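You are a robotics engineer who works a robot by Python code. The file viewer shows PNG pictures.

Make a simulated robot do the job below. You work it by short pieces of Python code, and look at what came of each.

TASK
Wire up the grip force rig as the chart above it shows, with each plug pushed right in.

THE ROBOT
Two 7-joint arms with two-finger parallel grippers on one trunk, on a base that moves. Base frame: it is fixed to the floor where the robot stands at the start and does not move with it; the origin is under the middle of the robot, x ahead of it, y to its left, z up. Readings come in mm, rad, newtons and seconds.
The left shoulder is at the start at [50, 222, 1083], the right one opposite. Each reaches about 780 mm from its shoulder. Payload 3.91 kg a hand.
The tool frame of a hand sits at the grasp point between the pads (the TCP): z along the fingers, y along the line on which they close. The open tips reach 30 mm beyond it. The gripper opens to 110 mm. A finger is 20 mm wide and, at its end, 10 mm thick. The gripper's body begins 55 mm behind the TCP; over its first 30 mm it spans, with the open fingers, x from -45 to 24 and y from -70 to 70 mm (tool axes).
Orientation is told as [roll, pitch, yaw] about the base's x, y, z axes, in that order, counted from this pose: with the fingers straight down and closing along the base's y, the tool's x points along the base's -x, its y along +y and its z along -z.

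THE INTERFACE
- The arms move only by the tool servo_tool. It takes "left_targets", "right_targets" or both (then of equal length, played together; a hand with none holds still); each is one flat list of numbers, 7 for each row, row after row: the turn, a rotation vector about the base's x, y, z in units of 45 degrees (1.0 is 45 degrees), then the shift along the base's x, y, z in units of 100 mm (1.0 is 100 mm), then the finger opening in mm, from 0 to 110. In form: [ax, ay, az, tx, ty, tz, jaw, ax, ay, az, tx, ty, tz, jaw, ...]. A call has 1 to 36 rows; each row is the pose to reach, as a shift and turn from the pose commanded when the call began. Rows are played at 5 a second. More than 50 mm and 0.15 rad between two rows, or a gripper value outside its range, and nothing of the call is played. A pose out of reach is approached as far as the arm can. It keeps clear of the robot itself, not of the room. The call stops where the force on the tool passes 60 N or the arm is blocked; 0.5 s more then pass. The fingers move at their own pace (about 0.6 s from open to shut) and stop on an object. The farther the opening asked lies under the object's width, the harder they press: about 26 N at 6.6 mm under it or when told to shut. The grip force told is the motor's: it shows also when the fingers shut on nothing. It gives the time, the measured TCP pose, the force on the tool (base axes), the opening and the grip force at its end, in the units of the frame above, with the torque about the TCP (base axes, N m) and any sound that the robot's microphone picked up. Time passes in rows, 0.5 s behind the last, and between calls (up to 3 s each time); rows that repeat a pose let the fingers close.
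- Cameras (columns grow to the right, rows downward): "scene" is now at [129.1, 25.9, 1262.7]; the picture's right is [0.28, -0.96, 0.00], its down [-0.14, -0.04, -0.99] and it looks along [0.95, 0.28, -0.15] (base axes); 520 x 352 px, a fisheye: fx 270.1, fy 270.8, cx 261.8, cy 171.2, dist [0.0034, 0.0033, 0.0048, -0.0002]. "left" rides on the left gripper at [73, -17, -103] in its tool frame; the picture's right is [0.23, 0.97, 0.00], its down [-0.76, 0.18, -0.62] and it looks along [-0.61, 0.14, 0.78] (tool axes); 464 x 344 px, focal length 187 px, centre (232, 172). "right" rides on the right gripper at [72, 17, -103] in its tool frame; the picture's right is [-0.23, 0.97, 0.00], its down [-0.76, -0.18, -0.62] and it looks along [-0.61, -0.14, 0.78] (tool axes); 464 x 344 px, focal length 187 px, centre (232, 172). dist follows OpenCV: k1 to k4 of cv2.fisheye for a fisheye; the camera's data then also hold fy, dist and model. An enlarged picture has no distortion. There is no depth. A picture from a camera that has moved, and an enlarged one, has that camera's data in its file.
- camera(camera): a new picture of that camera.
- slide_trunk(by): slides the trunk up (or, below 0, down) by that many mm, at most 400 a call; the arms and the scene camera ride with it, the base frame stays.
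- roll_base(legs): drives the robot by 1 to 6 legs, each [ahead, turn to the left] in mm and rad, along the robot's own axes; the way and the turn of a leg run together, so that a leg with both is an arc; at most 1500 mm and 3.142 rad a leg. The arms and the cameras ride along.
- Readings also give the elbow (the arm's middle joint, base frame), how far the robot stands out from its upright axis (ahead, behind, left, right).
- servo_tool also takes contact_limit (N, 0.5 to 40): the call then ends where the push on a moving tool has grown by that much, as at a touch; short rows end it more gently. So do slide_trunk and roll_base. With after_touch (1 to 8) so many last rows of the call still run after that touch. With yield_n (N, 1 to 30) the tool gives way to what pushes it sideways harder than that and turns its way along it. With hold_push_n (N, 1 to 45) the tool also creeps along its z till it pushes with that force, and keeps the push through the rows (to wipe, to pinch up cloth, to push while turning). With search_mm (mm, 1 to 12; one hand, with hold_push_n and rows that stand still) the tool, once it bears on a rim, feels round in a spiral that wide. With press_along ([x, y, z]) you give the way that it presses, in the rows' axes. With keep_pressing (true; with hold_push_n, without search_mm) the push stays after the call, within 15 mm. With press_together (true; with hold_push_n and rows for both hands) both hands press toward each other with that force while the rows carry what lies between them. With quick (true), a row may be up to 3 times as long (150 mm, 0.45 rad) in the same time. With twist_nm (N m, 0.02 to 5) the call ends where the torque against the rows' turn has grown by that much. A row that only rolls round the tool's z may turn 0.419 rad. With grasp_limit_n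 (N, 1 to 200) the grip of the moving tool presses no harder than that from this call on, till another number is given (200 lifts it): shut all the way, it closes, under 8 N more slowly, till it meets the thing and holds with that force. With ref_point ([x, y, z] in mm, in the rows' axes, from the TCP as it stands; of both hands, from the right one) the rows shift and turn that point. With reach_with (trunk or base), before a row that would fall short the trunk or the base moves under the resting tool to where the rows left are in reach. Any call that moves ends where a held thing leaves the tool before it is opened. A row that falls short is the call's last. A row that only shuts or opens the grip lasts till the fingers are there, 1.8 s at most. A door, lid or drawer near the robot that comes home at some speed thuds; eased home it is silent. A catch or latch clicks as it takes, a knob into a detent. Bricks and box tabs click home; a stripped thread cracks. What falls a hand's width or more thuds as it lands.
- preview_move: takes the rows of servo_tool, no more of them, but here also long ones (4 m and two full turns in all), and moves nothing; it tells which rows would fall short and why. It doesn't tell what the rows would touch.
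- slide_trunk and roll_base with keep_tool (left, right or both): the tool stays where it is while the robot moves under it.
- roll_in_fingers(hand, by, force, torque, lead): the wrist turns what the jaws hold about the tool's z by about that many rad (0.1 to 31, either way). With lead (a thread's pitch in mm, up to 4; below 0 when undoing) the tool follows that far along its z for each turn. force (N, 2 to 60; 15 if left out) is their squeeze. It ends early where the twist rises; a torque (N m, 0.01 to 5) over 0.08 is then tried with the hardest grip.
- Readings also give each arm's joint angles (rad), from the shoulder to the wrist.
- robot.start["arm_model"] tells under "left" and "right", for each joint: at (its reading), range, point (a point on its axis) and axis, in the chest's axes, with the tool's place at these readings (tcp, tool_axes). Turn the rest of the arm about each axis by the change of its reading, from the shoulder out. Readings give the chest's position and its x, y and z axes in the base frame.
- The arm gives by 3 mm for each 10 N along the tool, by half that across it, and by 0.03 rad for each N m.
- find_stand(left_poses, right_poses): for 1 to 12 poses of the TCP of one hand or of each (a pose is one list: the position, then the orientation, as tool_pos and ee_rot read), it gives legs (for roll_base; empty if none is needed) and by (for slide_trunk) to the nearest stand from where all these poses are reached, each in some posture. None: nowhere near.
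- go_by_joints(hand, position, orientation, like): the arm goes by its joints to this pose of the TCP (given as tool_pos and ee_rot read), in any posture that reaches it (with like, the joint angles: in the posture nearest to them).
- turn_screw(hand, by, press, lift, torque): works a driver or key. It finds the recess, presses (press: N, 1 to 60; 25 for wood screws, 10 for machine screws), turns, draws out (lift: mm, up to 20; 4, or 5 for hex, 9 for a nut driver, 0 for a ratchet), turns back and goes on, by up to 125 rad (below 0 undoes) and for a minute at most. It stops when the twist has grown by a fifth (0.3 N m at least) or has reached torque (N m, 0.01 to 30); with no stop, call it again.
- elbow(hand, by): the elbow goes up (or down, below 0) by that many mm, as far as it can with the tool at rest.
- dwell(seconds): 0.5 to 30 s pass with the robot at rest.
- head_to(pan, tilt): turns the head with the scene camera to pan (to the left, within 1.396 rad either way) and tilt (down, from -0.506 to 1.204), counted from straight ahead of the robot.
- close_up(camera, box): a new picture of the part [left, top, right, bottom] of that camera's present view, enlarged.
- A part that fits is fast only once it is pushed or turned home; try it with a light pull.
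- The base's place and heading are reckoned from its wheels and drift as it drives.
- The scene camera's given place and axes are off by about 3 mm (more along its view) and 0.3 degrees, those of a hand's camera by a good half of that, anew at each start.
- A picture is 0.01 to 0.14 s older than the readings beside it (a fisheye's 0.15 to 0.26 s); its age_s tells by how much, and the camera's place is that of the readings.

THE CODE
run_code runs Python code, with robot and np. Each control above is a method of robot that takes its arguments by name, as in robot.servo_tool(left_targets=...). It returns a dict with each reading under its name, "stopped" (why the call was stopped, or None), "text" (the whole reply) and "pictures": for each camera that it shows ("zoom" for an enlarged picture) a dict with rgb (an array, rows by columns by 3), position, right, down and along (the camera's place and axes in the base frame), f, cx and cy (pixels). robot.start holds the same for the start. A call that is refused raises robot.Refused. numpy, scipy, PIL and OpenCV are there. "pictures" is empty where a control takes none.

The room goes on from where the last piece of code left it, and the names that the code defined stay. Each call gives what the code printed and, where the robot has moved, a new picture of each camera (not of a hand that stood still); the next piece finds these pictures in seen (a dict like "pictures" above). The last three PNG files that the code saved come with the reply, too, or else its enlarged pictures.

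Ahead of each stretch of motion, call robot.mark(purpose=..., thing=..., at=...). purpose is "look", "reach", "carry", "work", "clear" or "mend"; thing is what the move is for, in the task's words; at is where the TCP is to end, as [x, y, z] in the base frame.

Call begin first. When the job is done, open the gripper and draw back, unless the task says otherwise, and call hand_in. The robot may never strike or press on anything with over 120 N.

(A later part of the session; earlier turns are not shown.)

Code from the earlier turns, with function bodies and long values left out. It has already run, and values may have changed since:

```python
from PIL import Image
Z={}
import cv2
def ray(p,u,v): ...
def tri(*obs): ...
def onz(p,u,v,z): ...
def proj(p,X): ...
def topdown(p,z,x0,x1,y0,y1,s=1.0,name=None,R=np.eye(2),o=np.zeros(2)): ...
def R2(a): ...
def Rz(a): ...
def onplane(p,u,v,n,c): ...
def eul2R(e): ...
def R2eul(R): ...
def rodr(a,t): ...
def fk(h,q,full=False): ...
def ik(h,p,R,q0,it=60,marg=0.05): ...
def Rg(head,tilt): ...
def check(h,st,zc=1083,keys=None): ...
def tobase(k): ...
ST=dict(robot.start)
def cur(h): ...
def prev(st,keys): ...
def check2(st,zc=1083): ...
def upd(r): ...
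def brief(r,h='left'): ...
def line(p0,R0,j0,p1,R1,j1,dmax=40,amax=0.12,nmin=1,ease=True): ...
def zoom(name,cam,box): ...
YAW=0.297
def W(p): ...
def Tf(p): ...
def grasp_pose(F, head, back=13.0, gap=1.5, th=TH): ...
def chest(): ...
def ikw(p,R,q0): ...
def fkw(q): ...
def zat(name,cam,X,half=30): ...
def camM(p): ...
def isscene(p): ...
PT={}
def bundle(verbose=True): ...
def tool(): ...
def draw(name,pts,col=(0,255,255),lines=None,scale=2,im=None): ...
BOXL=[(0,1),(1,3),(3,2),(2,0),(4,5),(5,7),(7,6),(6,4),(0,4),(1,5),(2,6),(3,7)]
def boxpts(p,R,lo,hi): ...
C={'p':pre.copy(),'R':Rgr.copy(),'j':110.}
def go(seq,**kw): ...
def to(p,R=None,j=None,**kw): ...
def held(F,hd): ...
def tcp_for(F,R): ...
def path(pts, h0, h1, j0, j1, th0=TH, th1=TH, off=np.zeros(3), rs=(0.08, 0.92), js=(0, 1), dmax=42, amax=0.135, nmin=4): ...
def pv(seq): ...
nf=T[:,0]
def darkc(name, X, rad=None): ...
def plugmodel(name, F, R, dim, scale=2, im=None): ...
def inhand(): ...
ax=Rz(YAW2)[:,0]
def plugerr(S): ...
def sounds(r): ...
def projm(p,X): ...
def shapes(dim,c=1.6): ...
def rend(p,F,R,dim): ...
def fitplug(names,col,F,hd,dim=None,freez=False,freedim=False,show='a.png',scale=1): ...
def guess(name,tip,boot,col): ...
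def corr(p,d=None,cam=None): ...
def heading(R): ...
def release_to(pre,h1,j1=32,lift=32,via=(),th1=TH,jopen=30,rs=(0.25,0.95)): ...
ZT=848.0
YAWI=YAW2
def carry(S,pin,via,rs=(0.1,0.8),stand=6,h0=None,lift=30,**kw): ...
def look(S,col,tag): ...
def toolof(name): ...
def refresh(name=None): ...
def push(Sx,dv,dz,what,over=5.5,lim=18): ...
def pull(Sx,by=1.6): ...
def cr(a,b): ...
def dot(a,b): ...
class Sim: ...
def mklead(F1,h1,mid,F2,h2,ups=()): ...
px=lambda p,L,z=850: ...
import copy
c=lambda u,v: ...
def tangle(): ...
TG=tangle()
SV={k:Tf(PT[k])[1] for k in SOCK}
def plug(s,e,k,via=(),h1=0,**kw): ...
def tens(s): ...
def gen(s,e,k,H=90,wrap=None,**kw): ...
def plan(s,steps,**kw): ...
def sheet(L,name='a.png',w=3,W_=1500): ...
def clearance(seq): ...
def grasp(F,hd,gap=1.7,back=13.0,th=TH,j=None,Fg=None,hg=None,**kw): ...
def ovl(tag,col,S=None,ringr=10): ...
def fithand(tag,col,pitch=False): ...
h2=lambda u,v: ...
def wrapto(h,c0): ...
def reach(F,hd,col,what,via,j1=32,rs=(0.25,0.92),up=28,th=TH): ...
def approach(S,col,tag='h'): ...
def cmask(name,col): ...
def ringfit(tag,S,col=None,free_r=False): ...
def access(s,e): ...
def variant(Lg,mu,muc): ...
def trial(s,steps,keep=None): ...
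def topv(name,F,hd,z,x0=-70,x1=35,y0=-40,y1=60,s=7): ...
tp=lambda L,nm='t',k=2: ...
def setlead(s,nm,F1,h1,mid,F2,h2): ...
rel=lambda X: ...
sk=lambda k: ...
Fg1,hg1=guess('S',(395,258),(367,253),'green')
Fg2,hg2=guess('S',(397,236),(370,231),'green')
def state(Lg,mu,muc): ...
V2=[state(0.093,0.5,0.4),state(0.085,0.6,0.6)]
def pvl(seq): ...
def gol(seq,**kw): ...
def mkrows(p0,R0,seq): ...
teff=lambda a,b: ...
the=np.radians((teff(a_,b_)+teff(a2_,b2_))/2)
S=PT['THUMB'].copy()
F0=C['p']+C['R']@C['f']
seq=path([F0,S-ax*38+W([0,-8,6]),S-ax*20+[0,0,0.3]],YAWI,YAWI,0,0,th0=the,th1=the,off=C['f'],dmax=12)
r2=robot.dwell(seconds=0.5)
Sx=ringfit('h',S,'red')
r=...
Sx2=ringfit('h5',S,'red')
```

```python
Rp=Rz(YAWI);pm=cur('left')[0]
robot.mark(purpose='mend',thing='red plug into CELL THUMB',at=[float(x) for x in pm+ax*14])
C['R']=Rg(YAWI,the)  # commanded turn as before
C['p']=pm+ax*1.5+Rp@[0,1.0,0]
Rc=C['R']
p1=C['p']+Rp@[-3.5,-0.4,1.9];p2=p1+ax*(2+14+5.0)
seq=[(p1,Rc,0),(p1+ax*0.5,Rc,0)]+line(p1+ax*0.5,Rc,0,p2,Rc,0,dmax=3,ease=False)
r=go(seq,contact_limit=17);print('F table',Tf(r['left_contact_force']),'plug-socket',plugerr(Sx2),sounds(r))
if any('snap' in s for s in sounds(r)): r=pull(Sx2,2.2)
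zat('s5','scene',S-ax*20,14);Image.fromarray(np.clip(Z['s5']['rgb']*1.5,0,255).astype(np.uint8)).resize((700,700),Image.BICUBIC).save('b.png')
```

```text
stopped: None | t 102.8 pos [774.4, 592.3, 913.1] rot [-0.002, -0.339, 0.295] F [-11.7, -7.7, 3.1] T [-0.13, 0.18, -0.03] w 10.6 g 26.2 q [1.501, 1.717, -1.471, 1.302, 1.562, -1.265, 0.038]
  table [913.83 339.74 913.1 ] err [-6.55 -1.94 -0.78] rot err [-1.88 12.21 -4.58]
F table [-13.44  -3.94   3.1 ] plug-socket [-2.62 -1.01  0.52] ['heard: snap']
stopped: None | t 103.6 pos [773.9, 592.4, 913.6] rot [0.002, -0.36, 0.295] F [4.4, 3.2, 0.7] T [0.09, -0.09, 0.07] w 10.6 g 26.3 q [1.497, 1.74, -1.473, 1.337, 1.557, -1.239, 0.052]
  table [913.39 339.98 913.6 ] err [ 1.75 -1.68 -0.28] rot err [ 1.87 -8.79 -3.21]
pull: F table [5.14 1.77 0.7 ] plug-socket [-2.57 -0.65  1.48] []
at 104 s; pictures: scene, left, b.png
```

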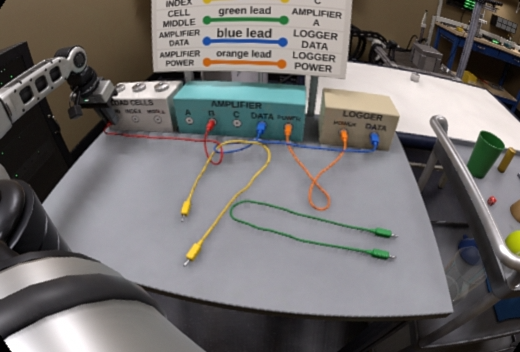

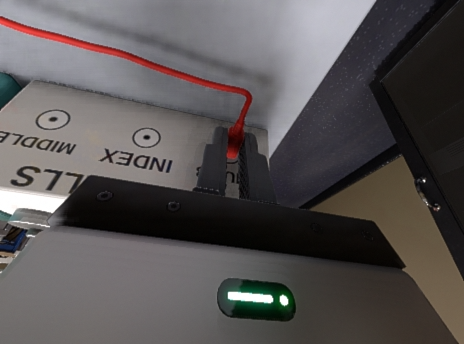

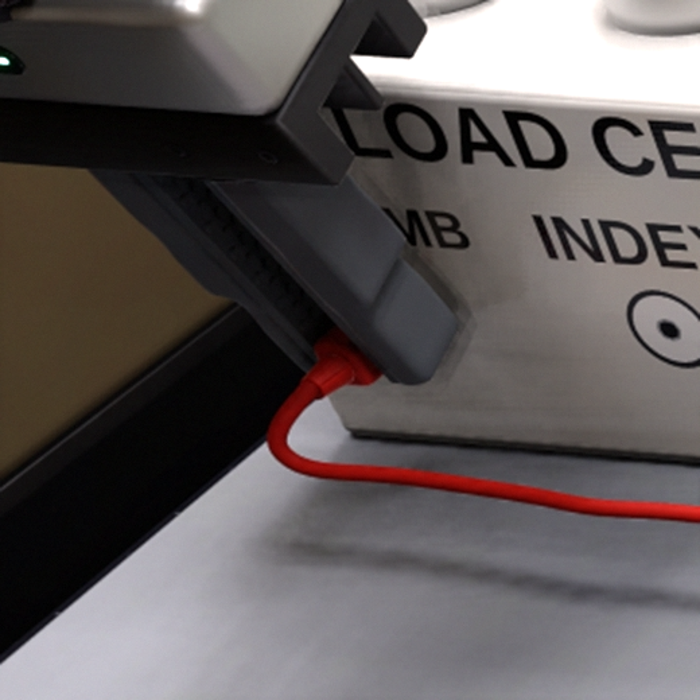

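```python
F,hd=guess('t',(200/2,922/2),(304/2,778/2),'yellow');zat('ys','scene',F-15*Rz(hd)[:,0],22)
F,hd=fitplug(['ys'],'yellow',F,hd,show='b.png');hd=wrapto(hd,-np.pi)
th=np.radians(20)
out=reach(F,hd,'yellow','yellow lead, first plug',[W([840,300,965]),W([690,70,945])],th=th,rs=(0.22,0.97))
if out: F,hd=out
zat('chk','scene',PT['THUMB'],22);Image.fromarray(Z['chk']['rgb']).save('c.png')
```

```text
yellow front [610.72   8.18 853.8 ] heading(table) -195.4 dim [27.5 11.2 11.6 14. ] x [-1.54  0.5   0.28]
clear (np.float64(23.3), np.float64(29.7))
31 rows: every row is in reach
stopped: None | t 110.2 pos [605.6, 186.1, 907.9] rot [-0.002, -0.345, -3.12] F [0.4, -0.6, 0.1] T [-0.01, -0.02, 0.01] w 31.1 g 0.0 q [1.581, 1.326, -1.548, 2.396, 1.925, -1.7, -1.869]
  table [633.55   0.72 907.9 ] err [ 0.4  -1.26 -1.41] rot err [ 0.72 -4.42 -6.69]
[]
yellow front [609.08   8.55 853.8 ] heading(table) -195.2 dim [27.5 11.2 11.6 14. ] x [-1.69 -0.07  0.11]
at 110 s; pictures: scene, left, b.png, a.png, c.png
```

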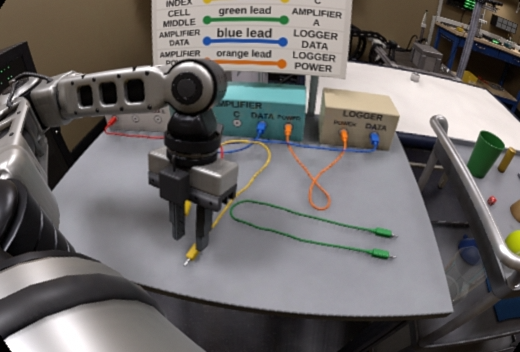

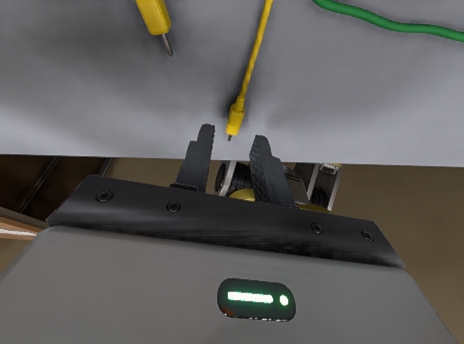

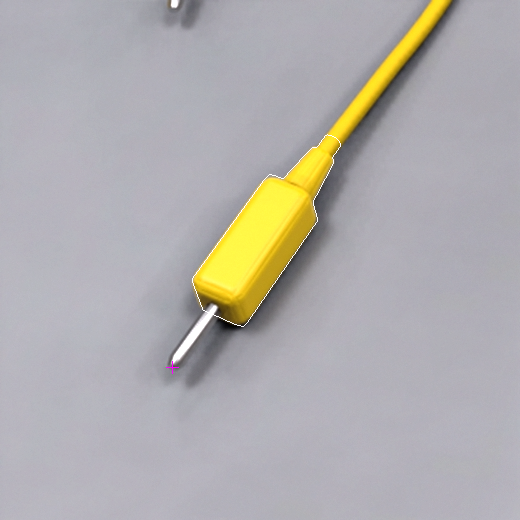

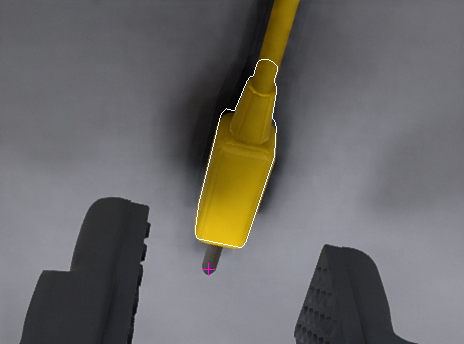

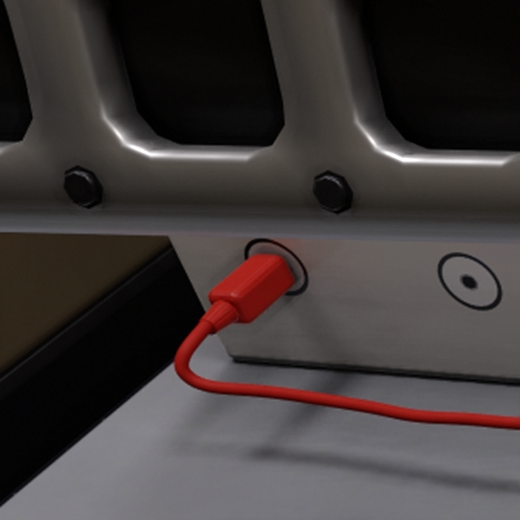

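```python
Fy1,hy1=guess('t',(200/2,684/2),(240/2,566/2),'yellow')
def state2(Lg,mu,muc):
    s=Sim(TG,Lg,mu,muc=muc);kp=lambda L:tp(L,'k')
    setlead(s,'R',sk('THUMB'),0,[[880,335,38],[868,305,37],[864,220,35]]+kp([(0,375,36),(75,372,39),(200,380,38),(265,412,35),(293,465,31),(298,520,27),(290,610,19),(255,663,14),(205,665,12),(140,615,13),(90,500,22),(72,380,31)]),sk('B'),0)
    setlead(s,'B',sk('LD'),0,[[880,-302,38],[868,-270,37]]+tp([(1025,325,37),(880,315,36),(740,297,37)])+kp([(720,370,38),(560,395,33),(400,407,30),(270,413,29),(212,445,30),(203,490,30),(235,520,26),(300,523,21),(450,503,20),(600,462,22),(700,400,28)]),sk('DATA'),0)
    setlead(s,'Y',rel(Fy1),hy1-YAW,tp([(280,478,3)])+kp([(50,760,7),(135,610,19),(205,505,23),(235,465,32),(275,432,41),(370,390,42),(500,379,38),(700,397,29),(820,425,24),(900,520,17),(890,640,11),(820,730,6),(745,805,3),(670,910,2),(520,1035,2)])+tp([(440,605,2),(375,690,2)]),rel(F),hd-YAW)
    setlead(s,'G',rel(Fg1),hg1-YAW,tp([(1040,825,2),(900,797,2),(790,772,2),(660,725,2),(560,705,2),(465,665,2),(452,625,2),(480,588,2),(540,577,2),(680,605,2),(800,645,2),(930,677,2),(1040,708,2)]),rel(Fg2),hg2-YAW)
    i0,i1=s.rng['O'];s.x[i0:i1]=V2[0].x[i0:i1];sg=(s.a>=i0)&(s.a<i1);s.Q[sg]=V2[0].Q[sg];s.l[sg]=V2[0].l[sg]
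    for e,k in dict(R1='THUMB',R2='B',B1='LD',B2='DATA',O1='LP',O2='POWER').items(): s.setfix(e,sk(k),0)
    s.run(0.8);return s
s3=state2(0.093,0.5,0.5);K=[('now',s3)];print(tens(s3))
for nm,via in [('mid',[[750,5,95],[870,3,80]]),('high',[[740,-40,160],[865,-20,110]])]:
    s1=plug(s3,'Y2','C',via,Tt=5,wrap=-np.pi);print(nm,tens(s1).round(2),access(s1,'Y1'));K.append((nm,s1))
    s2=gen(s1,'Y1','INDEX',wrap=-np.pi);print(tens(s2).round(2));K.append((nm+' Y1',s2))
s2=gen(s3,'Y2','INDEX',wrap=-np.pi);print(tens(s2).round(2),access(s2,'Y1'));K.append(('Y2 INDEX',s2))
sheet(K,'a.png',3,1600)
```

```text
R length 489.0 491.0
B length 491.0 477.0
Y length 513.0 500.0
G length 502.0 502.0
0.21195535815137687
mid 0.22 Y1(724,53 h179 r32 free47)
0.36
high 0.23 Y1(712,51 h176 r11 free47)
0.36
0.32 Y1(723,51 h176 r8 free47)
at 110 s; pictures: a.png
```

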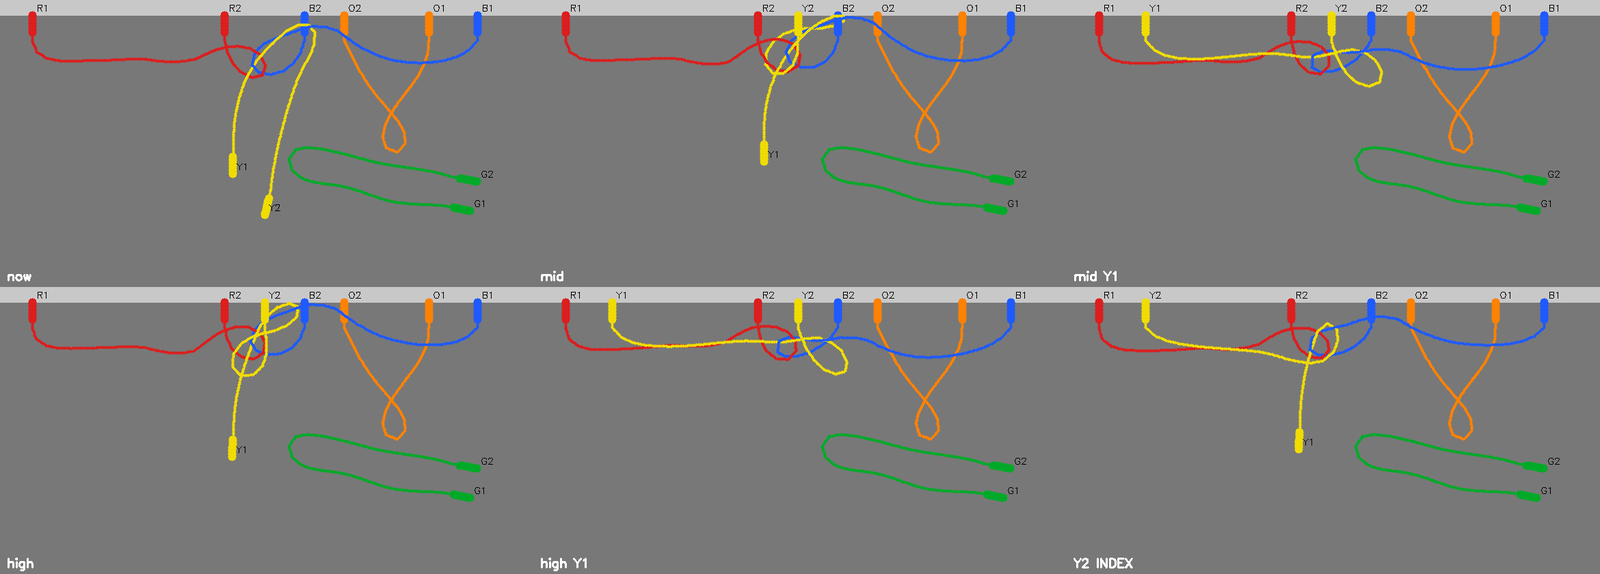

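```python
def roomC(s,e,k='C'):
    pts=[]
    for nm,(i0,i1) in s.rng.items():
        for i in range(i0+1,i1-2):
            if nm==e[0] and ((e[1]=='1' and i<i0+3) or (e[1]=='2' and i>i1-5)): continue
            pts+=[s.x[i]*(1-t)+s.x[i+1]*t for t in(0,.25,.5,.75)]
    q=np.array(pts)*1000-[0,SV[k],0];m=(q[:,0]>893)&(np.abs(q[:,1])<20)&(q[:,2]>30)
    return q[m].round()[::3].tolist()
K=[]
for s3_ in (s3,state2(0.08,0.6,0.7)):
    for e,o_,via in [('Y2','Y1',[[740,-40,160],[865,-20,110]]),('Y2','Y1',[[720,-120,120],[860,-110,120],[885,-10,90]]),('Y1','Y2',[[790,45,85],[870,10,80]])]:
        s1=copy.deepcopy(s3_);s1.carry(e,via+[[918,SV['C'],40]],0,Tt=5,wrap=-np.pi);print(e,via[0],'in the way:',roomC(s1,e),access(s1,o_));K.append((e+' C',s1))
        if e=='Y1':
            s1=copy.deepcopy(s1);s1.setfix('Y1',sk('C'),0);s1.run(0.3);s2=gen(s1,'Y2','INDEX',wrap=-np.pi);print(tens(s2));K.append(('Y2 INDEX',s2))
sheet(K,'a.png',4,1800)
```

```text
R length 489.0 491.0
B length 491.0 477.0
Y length 513.0 500.0
G length 502.0 502.0
Y2 [740, -40, 160] in the way: [[919.0, -19.0, 36.0], [914.0, -7.0, 31.0], [905.0, -4.0, 32.0], [916.0, -12.0, 37.0]] Y1(716,51 h173 r-0 free47)
Y2 [720, -120, 120] in the way: [[914.0, -17.0, 34.0], [907.0, -5.0, 31.0], [894.0, 12.0, 31.0], [903.0, -11.0, 37.0], [914.0, -19.0, 41.0]] Y1(711,51 h175 r2 free47)
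Y1 [790, 45, 85] in the way: [[927.0, -19.0, 36.0], [924.0, -5.0, 32.0], [919.0, 20.0, 39.0], [915.0, 8.0, 34.0], [908.0, -2.0, 32.0], [916.0, -13.0, 37.0]] Y2(659,0 h166 r-1 free40)
0.3503215126241321
Y2 [740, -40, 160] in the way: [[906.0, -19.0, 36.0], [900.0, -7.0, 32.0], [894.0, -11.0, 39.0], [904.0, -19.0, 43.0]] Y1(703,48 h176 r2 free47)
Y2 [720, -120, 120] in the way: [[911.0, -19.0, 34.0], [905.0, -7.0, 30.0], [903.0, -11.0, 36.0], [915.0, -19.0, 40.0]] Y1(705,48 h175 r1 free47)
Y1 [790, 45, 85] in the way: [[910.0, -16.0, 35.0], [908.0, -3.0, 32.0], [894.0, -0.0, 31.0], [900.0, -12.0, 36.0]] Y2(629,4 h165 r-1 free52)
0.20376048214874515
at 110 s; pictures: a.png
```

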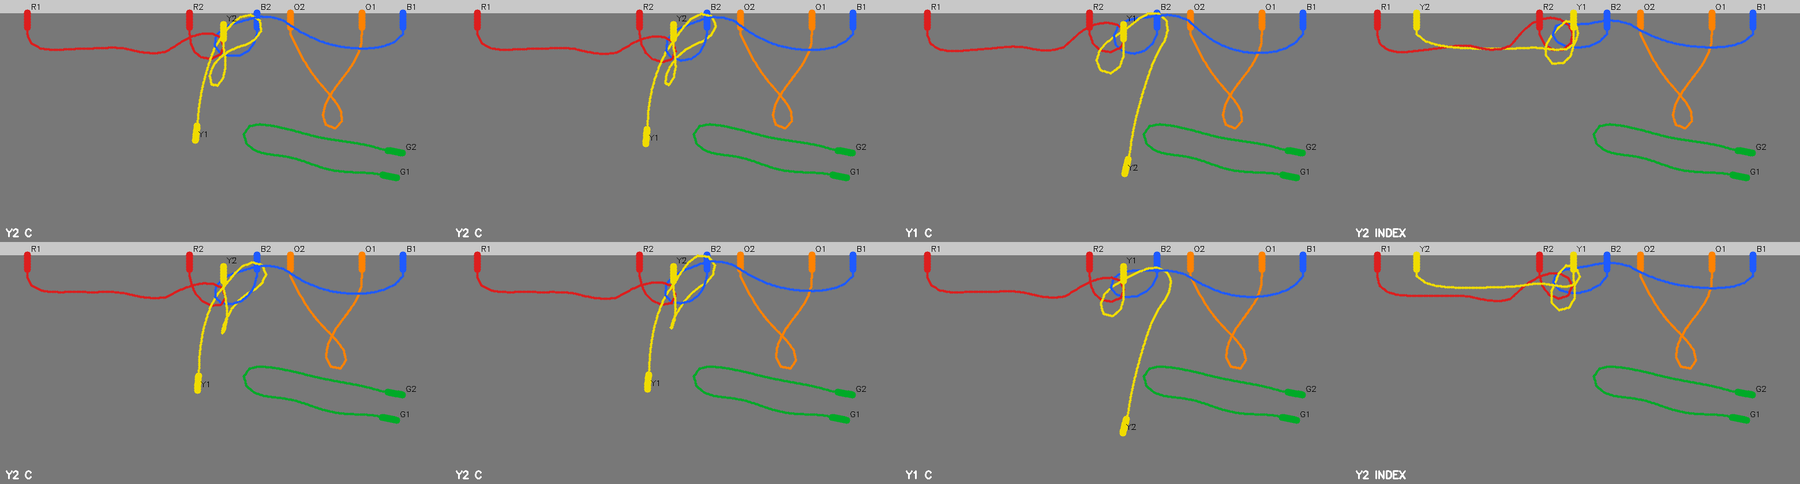

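```python
pm=(cur('left')[0]+refresh()[0])/2;bias=0.7*(pm-C['p']);print('bias',Tf(bias))
r=grasp(F,hd,th=th,gap=1.7-bias[2],Fg=F-bias);fithand('h0','yellow',True);fithand('h0','yellow')
S=PT['C'].copy();F0=C['p']+C['R']@C['f']
seq=path([F0,F0+[0,0,28],W([740,-25,ZT+150]),W([885,-3,ZT+112]),S-ax*23+[0,0,26],S-ax*20+[0,0,1.0]],hd,YAWI,0,0,th0=th,th1=th,off=C['f'],rs=(0.06,0.72),amax=0.148);print(len(seq),clearance(seq))
def approach(S,col,tag='h'):
    pr=cur('left');zat(tag,'left',S-ax*12,29);fithand(tag,col,True);fithand(tag,col);Sx=ringfit(tag,S,col);Image.fromarray(ovl(tag,col,Sx,10.4)).save('a.png');e=plugerr(Sx)
    za=((pr[0]+pr[1]@C['f'])+inhand()[0])/2;print('plug-socket by picture',e,'plug place by both readings',Tf(za),'socket',Tf(S),Tf(Sx));return Sx,e,za
if r['left_gripper_width']>8 and pv(seq):
    robot.mark(purpose='carry',thing='yellow lead, first plug, to AMPLIFIER C',at=[float(x) for x in tcp_for(S,Rg(YAWI,th))])
    r=go(seq);print(sounds(r));Sx,e,za=approach(S,'yellow')
    zoom('k','scene',[190,115,290,215]);Image.fromarray(Z['k']['rgb']).resize((900,900),Image.BICUBIC).save('c.png')
```

```text
bias [ 0.55 -0.52 -0.98]
clear (np.float64(170.3), np.float64(2.7))
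stopped: None | t 111.7 pos [603.4, 186.7, 882.1] rot [0.001, -0.35, -3.11] F [-0.4, 0.1, 0.1] T [0.0, -0.02, 0.03] w 11.0 g 26.0 q [1.51, 1.332, -1.588, 2.398, 1.836, -1.639, -1.881]
  table [631.62   1.94 882.1 ] err [ 0.65 -1.03 -0.19] rot err [-0.66  1.15 -0.01]
f [-12.37  -0.39  33.59] gap 1.4936866132096611
in-hand shift (left, up, pitch) [0.43 1.5  0.31]
in-hand shift (left, up, pitch) [0.43 1.46]
28 (np.float64(23.3), np.float64(17.0))
28 rows: every row is in reach
stopped: None | t 117.7 pos [854.6, 263.8, 914.1] rot [0.003, -0.35, 0.292] F [-1.1, -0.6, 0.0] T [0.03, 0.01, 0.01] w 11.0 g 26.3 q [1.59, 1.227, -1.548, 1.873, 1.276, -1.449, 1.11]
  table [894.39   2.15 914.1 ] err [-0.76  0.1  -1.17] rot err [ 2.82 -0.94 -5.87]
[]
in-hand shift (left, up, pitch) [-0.15  0.33  0.98]
in-hand shift (left, up, pitch) [-0.1   0.02]
ring offset -0.4 1.0 r 9.10, visible 27
plug-socket by picture [-20.17  -0.49  -0.41] plug place by both readings [917.81   2.05 888.64] socket [938.26   2.56 888.4 ] [938.26   2.16 889.4 ]
at 118 s; pictures: scene, left, a.png, c.png
```

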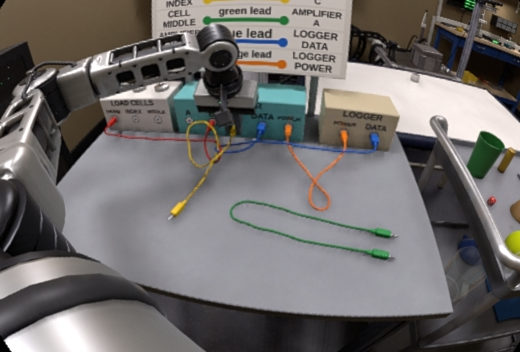

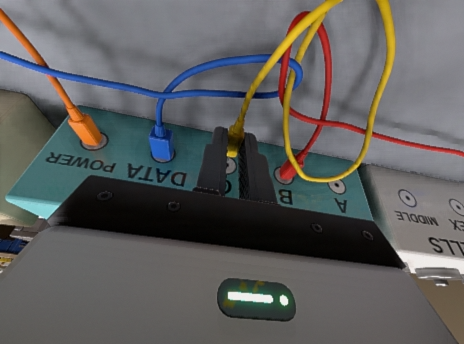

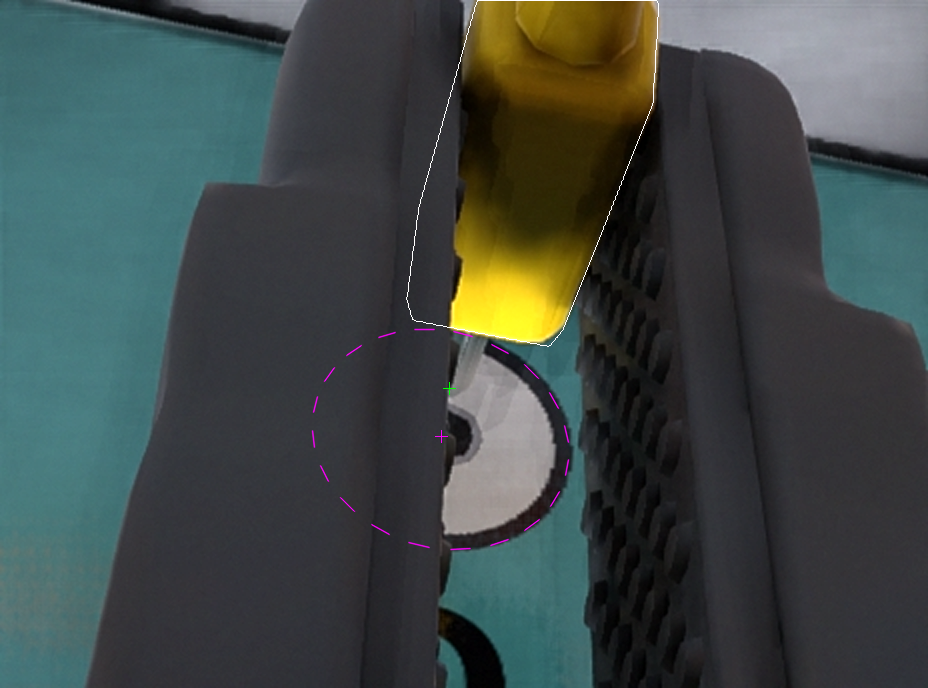

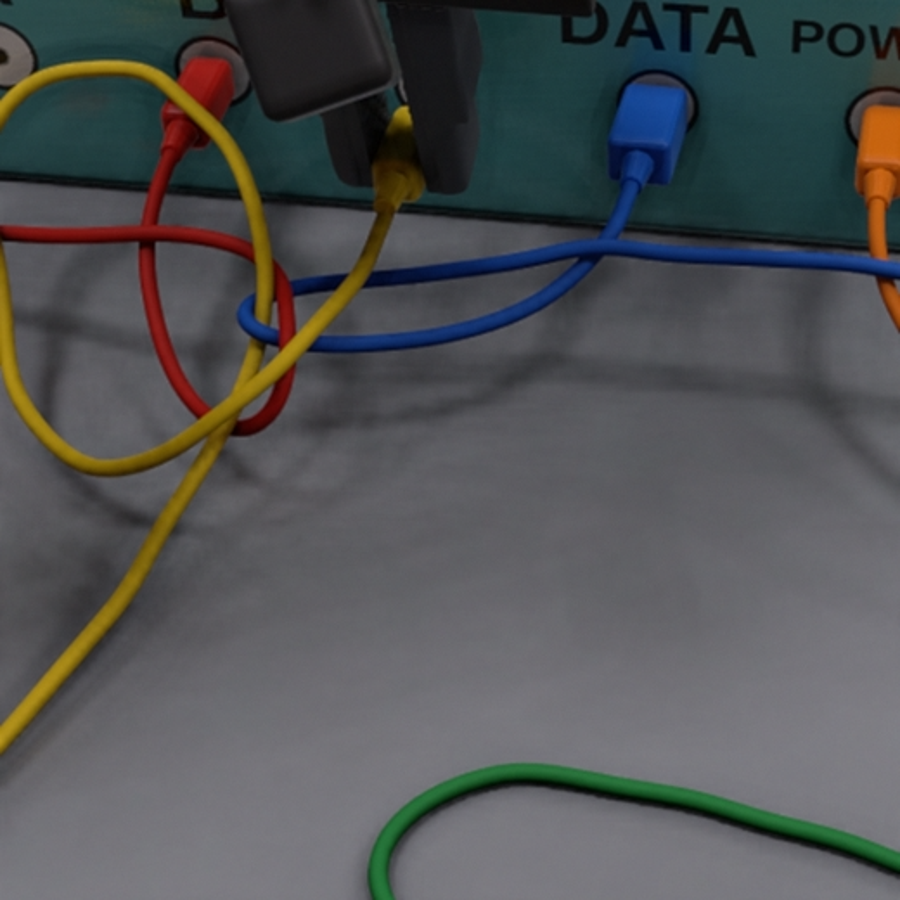

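```python
r=push(Sx,0.8,0.8,'yellow plug into AMPLIFIER C',lim=16)
if any('snap' in s for s in sounds(r)): r=pull(Sx,2.2)
zoom('t','scene',[150,115,345,260]);Image.fromarray(Z['t']['rgb']).resize((1040,1040),Image.BICUBIC).save('b.png')
```

```text
stopped: None | t 119.9 pos [874.4, 269.4, 915.3] rot [0.003, -0.335, 0.29] F [-12.7, -3.0, 0.6] T [-0.08, 0.26, 0.04] w 11.0 g 26.1 q [1.583, 1.185, -1.539, 1.765, 1.295, -1.443, 1.04]
  table [914.96   1.71 915.3 ] err [-5.86 -1.19 -0.77] rot err [ 2.86 14.06 -7.9 ]
F table [-13.02   0.85   0.6 ] plug-socket [-0.56 -0.18 -0.27] ['heard: snap']
stopped: None | t 120.5 pos [873.6, 269.0, 916.3] rot [0.001, -0.353, 0.295] F [3.2, 0.8, -0.9] T [0.04, -0.05, 0.03] w 11.0 g 26.1 q [1.581, 1.197, -1.538, 1.791, 1.276, -1.436, 1.059]
  table [914.08   1.56 916.3 ] err [ 1.32 -1.32  0.23] rot err [ 0.94 -3.93 -3.56]
pull: F table [ 3.29 -0.17 -0.9 ] plug-socket [-0.97 -0.28  1.14] []
at 120 s; pictures: scene, left, b.png
```

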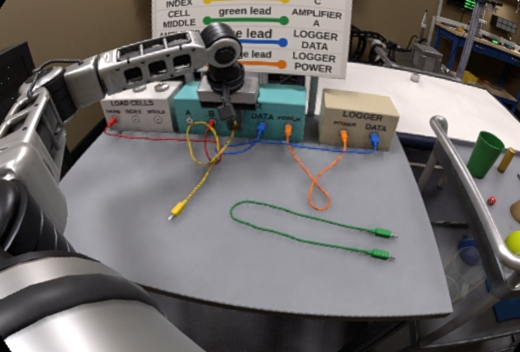

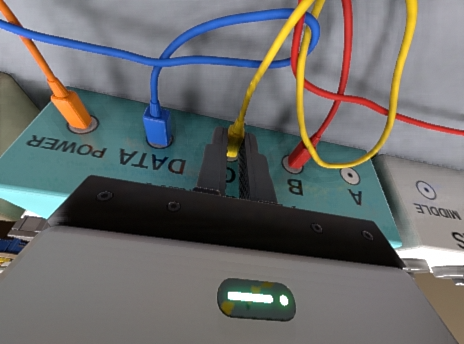

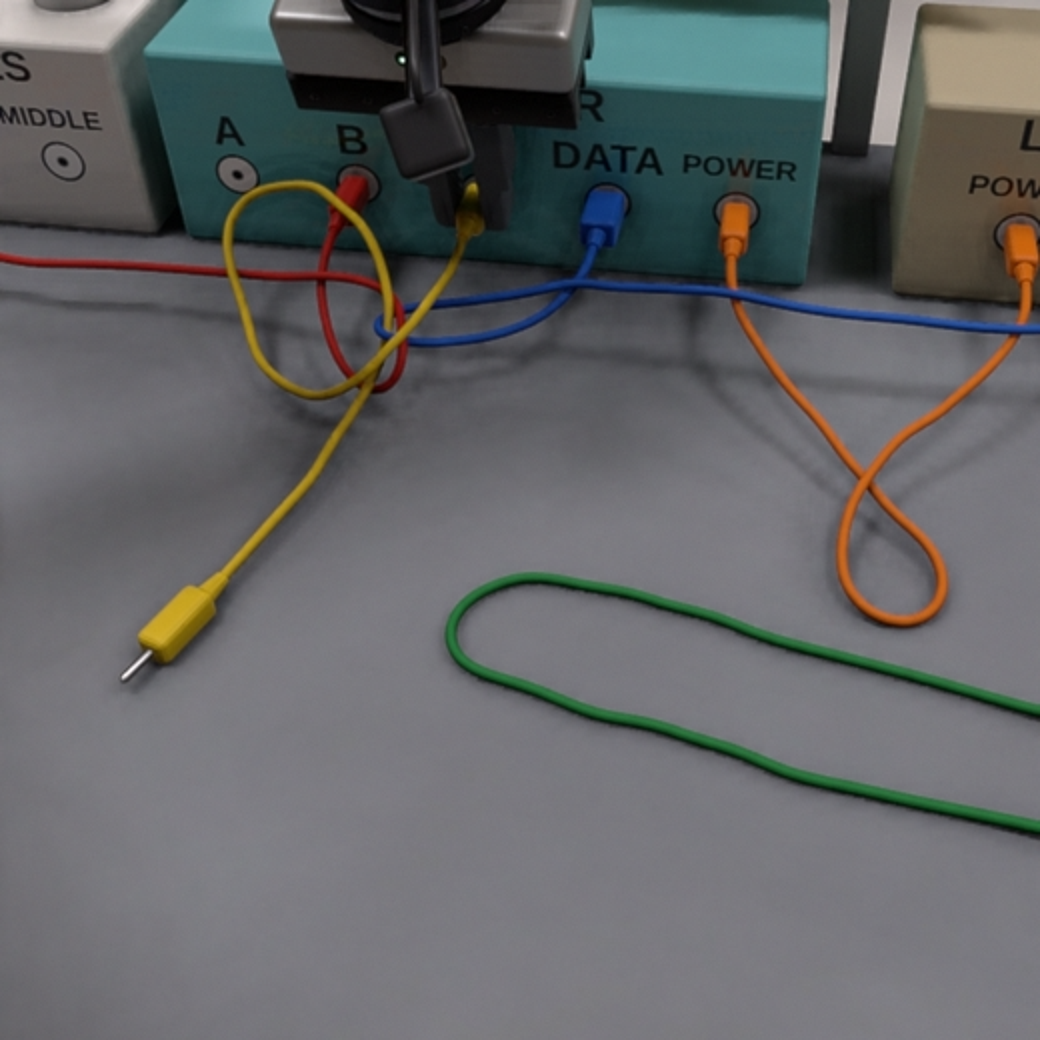

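```python
F,hd=guess('t',(122/2,680/2),(226/2,577/2),'yellow');zat('ys','scene',F-15*Rz(hd)[:,0],22)
F,hd=fitplug(['ys'],'yellow',F,hd,show='b.png');hd=wrapto(hd,-np.pi)
th=np.radians(18)
out=reach(F,hd,'yellow','yellow lead, second plug',[W([850,10,985]),W([740,55,960])],th=th,rs=(0.2,0.97))
if out: F,hd=out
```

```text
yellow front [689.99  64.34 853.8 ] heading(table) 161.4 dim [27.5 11.2 11.6 14. ] x [-0.68  0.52  0.69]
clear (np.float64(21.0), np.float64(29.7))
30 rows: every row is in reach
stopped: None | t 126.8 pos [663.0, 260.9, 907.8] rot [0.001, -0.317, 3.109] F [-0.3, 1.2, 0.4] T [-0.01, -0.01, 0.02] w 32.1 g 0.1 q [1.552, 1.447, -1.515, 2.155, 1.829, -1.813, -2.274]
  table [710.33  55.45 907.8 ] err [-0.77 -1.78 -1.52] rot err [ 0.01  3.   -4.09]
[]
yellow front [686.46  65.21 853.8 ] heading(table) 160.9 dim [27.5 11.2 11.6 14. ] x [-3.63 -0.31 -0.19]
at 127 s; pictures: scene, left, b.png, a.png
```

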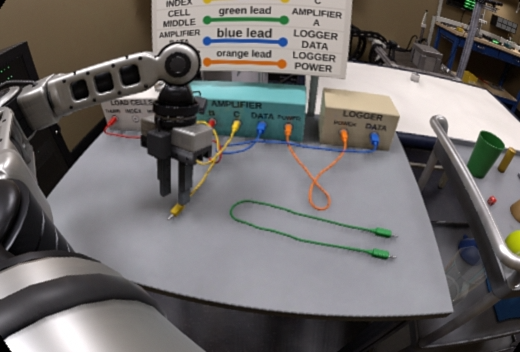

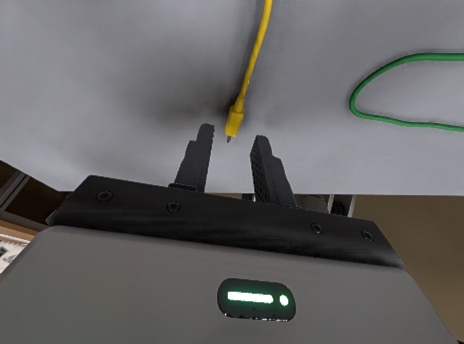

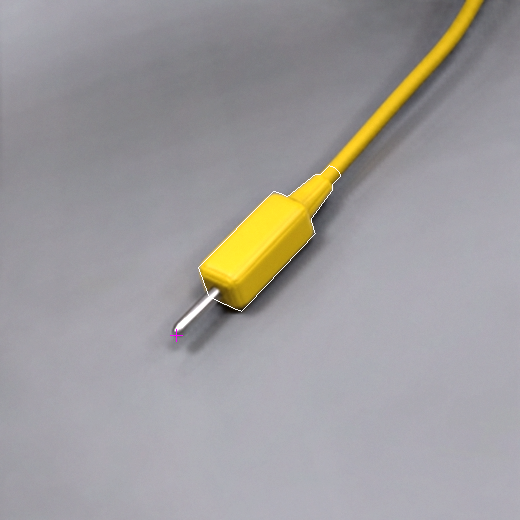

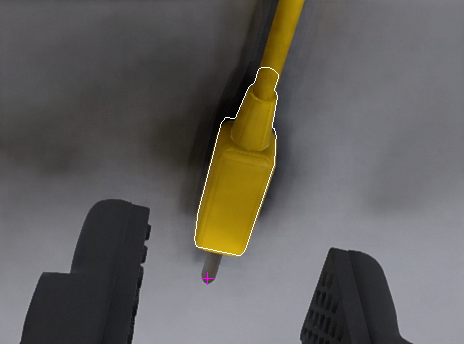

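```python
zat('ys2','scene',F-15*Rz(hd)[:,0],22)
Fz,hz=fitplug(['g1','ys2'],'yellow',F,hd,freez=True,show='b.png')
```

```text
yellow front [687.9   64.58 857.88] heading(table) 160.1 dim [27.5 11.2 11.6 14. ] x [ 0.95 -0.35 -0.34  0.04 -8.94  2.92]
at 127 s; pictures: b.png
```

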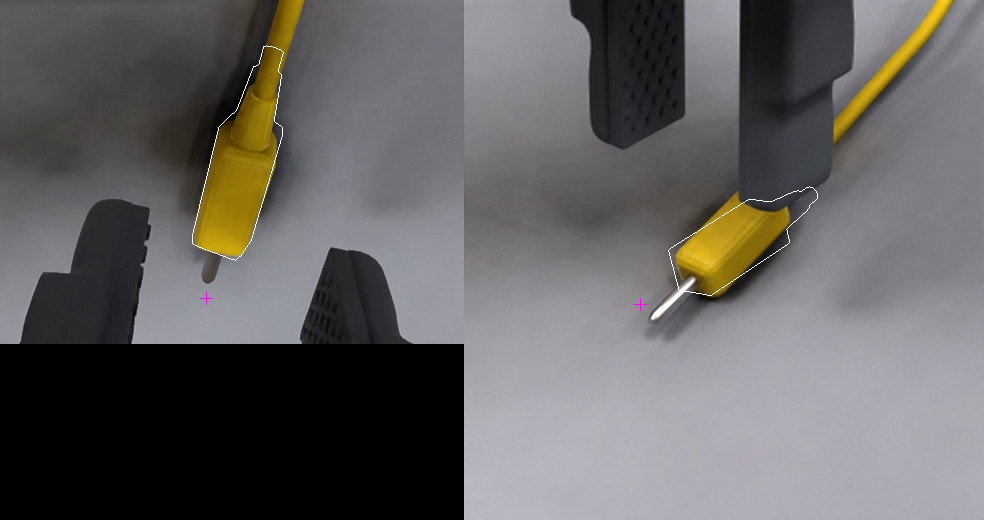

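```python
A,e1=tri((corr('g1'),207,278),(corr('ys'),175,331));B,e2=tri((corr('g1'),265,94),(corr('ys'),332,175));print(Tf(A),Tf(B),e1,e2,np.linalg.norm(A-B))
Fz,hz=fitplug(['g1','ys'],'yellow',F,hd,freez=True,show='b.png')
```

```text
[676.01  68.69 856.23] [724.86  50.64 857.68] [0.54 0.54] [1.52 1.52] 52.097725339019746
yellow front [688.98  64.32 854.79] heading(table) 161.1 dim [27.5 11.2 11.6 14. ] x [ 2.67 -0.08  0.07  0.85 -0.32 -0.78]
at 127 s; pictures: b.png
```

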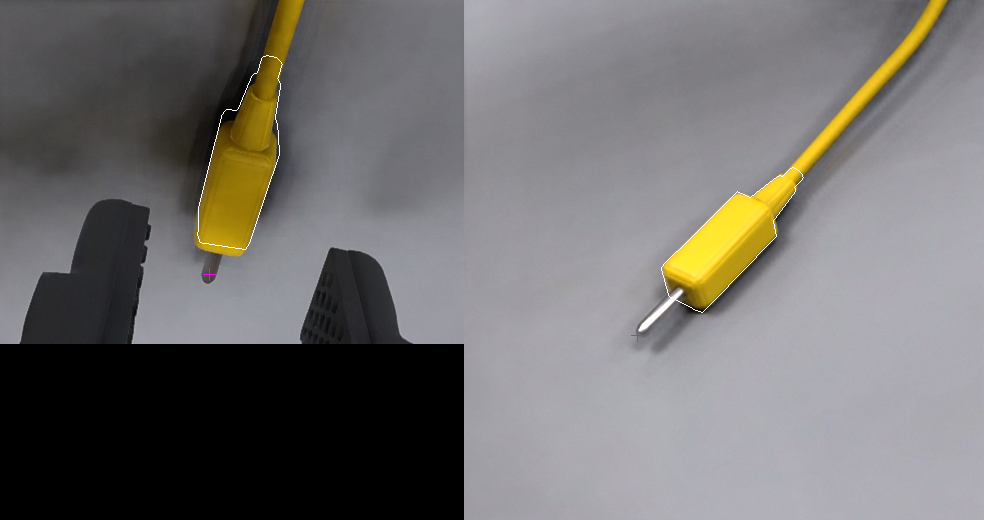

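```python
F=W([688.3,64.6,855.0]);hd=wrapto(hz,-np.pi)
pm=(cur('left')[0]+refresh()[0])/2;bias=0.7*(pm-C['p']);print('bias',Tf(bias))
r=grasp(F,hd,th=th,gap=2.0-bias[2],Fg=F-bias,back=13.5);fithand('h0','yellow',True);fithand('h0','yellow')
zat('s0','scene',F-10*Rz(hd)[:,0],16);Image.fromarray(np.hstack([cv2.resize(ovl('h0','yellow'),(701,520)),draw('s0',[inhand()[0]+inhand()[1][:,0]*14,inhand()[0]],scale=1)])).save('a.png')
S=PT['INDEX'].copy();F0=C['p']+C['R']@C['f']
seq=path([F0,F0+[0,0,28],W([760,140,ZT+95]),W([872,225,ZT+85])],hd,YAWI,0,0,th0=th,th1=th,off=C['f'],rs=(0.06,1.0),amax=0.148);print(len(seq),clearance(seq))
if r['left_gripper_width']>8 and pv(seq):
    robot.mark(purpose='carry',thing='yellow lead, second plug, to CELL INDEX',at=[float(x) for x in tcp_for(S,Rg(YAWI,th))])
    r=go(seq);print(sounds(r))
    zoom('t','scene',[110,100,290,230]);Image.fromarray(Z['t']['rgb']).resize((1040,1040),Image.BICUBIC).save('b.png')
```

```text
bias [-0.27 -0.85 -0.95]
clear (np.float64(95.9), np.float64(3.0))
stopped: None | t 128.2 pos [661.0, 262.8, 880.9] rot [0.0, -0.318, 3.102] F [0.3, 0.5, 0.1] T [0.0, 0.03, -0.02] w 11.1 g 25.8 q [1.491, 1.45, -1.548, 2.159, 1.766, -1.744, -2.3]
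  table [708.97  57.85 880.9 ] err [-1.15 -0.22 -1.67] rot err [ 1.26  3.63 -6.63]
f [-13.01   1.2   31.83] gap 1.562869344233377
in-hand shift (left, up, pitch) [0.07 1.58 0.78]
in-hand shift (left, up, pitch) [0.1  1.48]
26 (np.float64(69.6), np.float64(17.1))
26 rows: every row is in reach
stopped: None | t 133.8 pos [746.7, 462.0, 956.3] rot [0.002, -0.315, 0.294] F [0.6, -1.8, -0.4] T [-0.03, -0.01, 0.03] w 11.0 g 25.9 q [1.524, 1.827, -1.342, 1.869, 1.485, -1.464, 0.494]
  table [849.21 223.25 956.3 ] err [-0.58 -1.61 -1.47] rot err [ 1.9  -0.84 -4.28]
[]
at 134 s; pictures: scene, left, a.png, b.png
```

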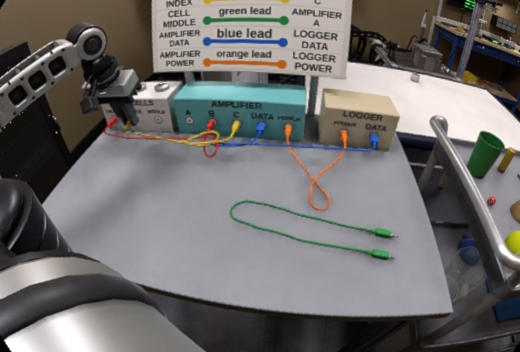

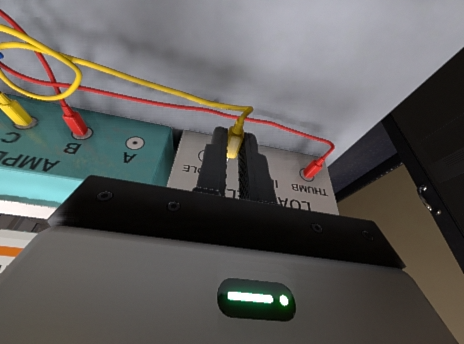

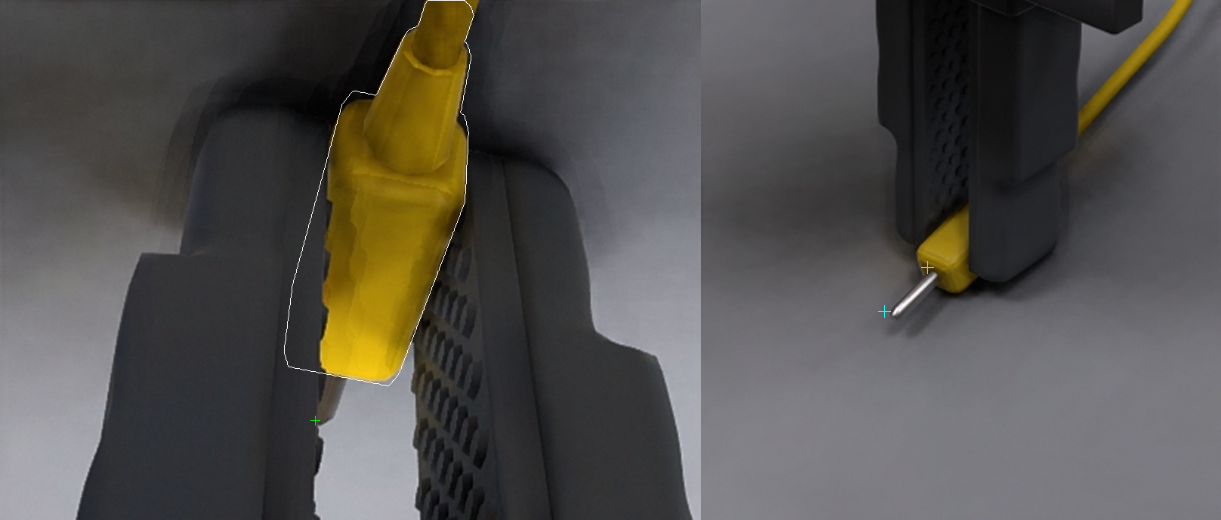

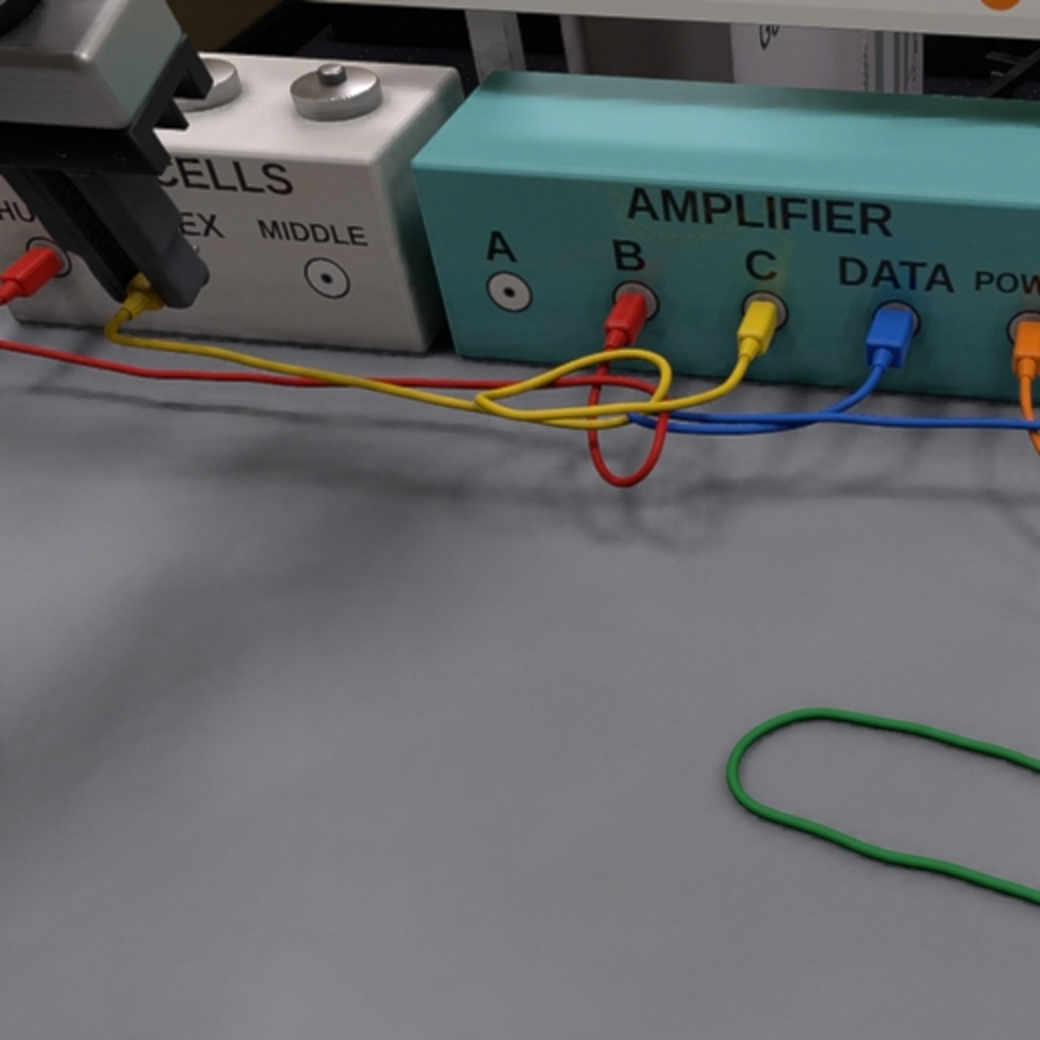

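```python
p,R=toolof('h0');w=ST['left_gripper_width']+0.5
im=draw('s0',boxpts(p,R,(-10,w/2,10),(10,w/2+10,30)),lines=BOXL,scale=2);im=draw('s0',boxpts(p,R,(-10,-w/2-10,10),(10,-w/2,30)),lines=BOXL,scale=2,im=im)
Fp=p+R@C['f'];Rp_=R@Rg(0,C['th']).T;im=draw('s0',[Fp,Fp+14*Rp_[:,0]],col=(255,0,255),im=im)
Image.fromarray(np.clip(im[250:750,280:820]*1.6,0,255).astype(np.uint8)).resize((1080,1000),Image.BICUBIC).save('c.png')
F0=C['p']+C['R']@C['f']
seq=path([F0,S-ax*29+W([0,-8,20]),S-ax*21+[0,0,1.5]],YAWI,YAWI,0,0,th0=th,th1=th,off=C['f'],dmax=12)
r=go(seq,contact_limit=3.5);print(sounds(r))
Sx,e,za=approach(S,'yellow')
zoom('t','scene',[100,100,270,200]);Image.fromarray(Z['t']['rgb']).resize((1040,1040),Image.BICUBIC).crop((0,150,1040,750)).save('b.png')
```

```text
stopped: None | t 138.1 pos [776.1, 520.7, 913.8] rot [0.002, -0.315, 0.292] F [0.3, -0.9, -0.2] T [-0.01, -0.05, 0.02] w 11.0 g 26.2 q [1.449, 1.752, -1.428, 1.59, 1.501, -1.292, 0.298]
  table [894.51 270.78 913.8 ] err [-0.81 -2.42 -0.64] rot err [ 1.9  -0.84 -6.28]
[]
in-hand shift (left, up, pitch) [-0.09 -0.38 -0.21]
in-hand shift (left, up, pitch) [-0.09 -0.31]
ring offset -2.2 0.0 r 9.10, visible 36
plug-socket by picture [-21.67  -0.8   -0.08] plug place by both readings [916.8  270.53 888.41] socket [938.53 273.37 888.17] [938.53 271.17 888.17]
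at 138 s; pictures: scene, left, c.png, a.png, b.png
```

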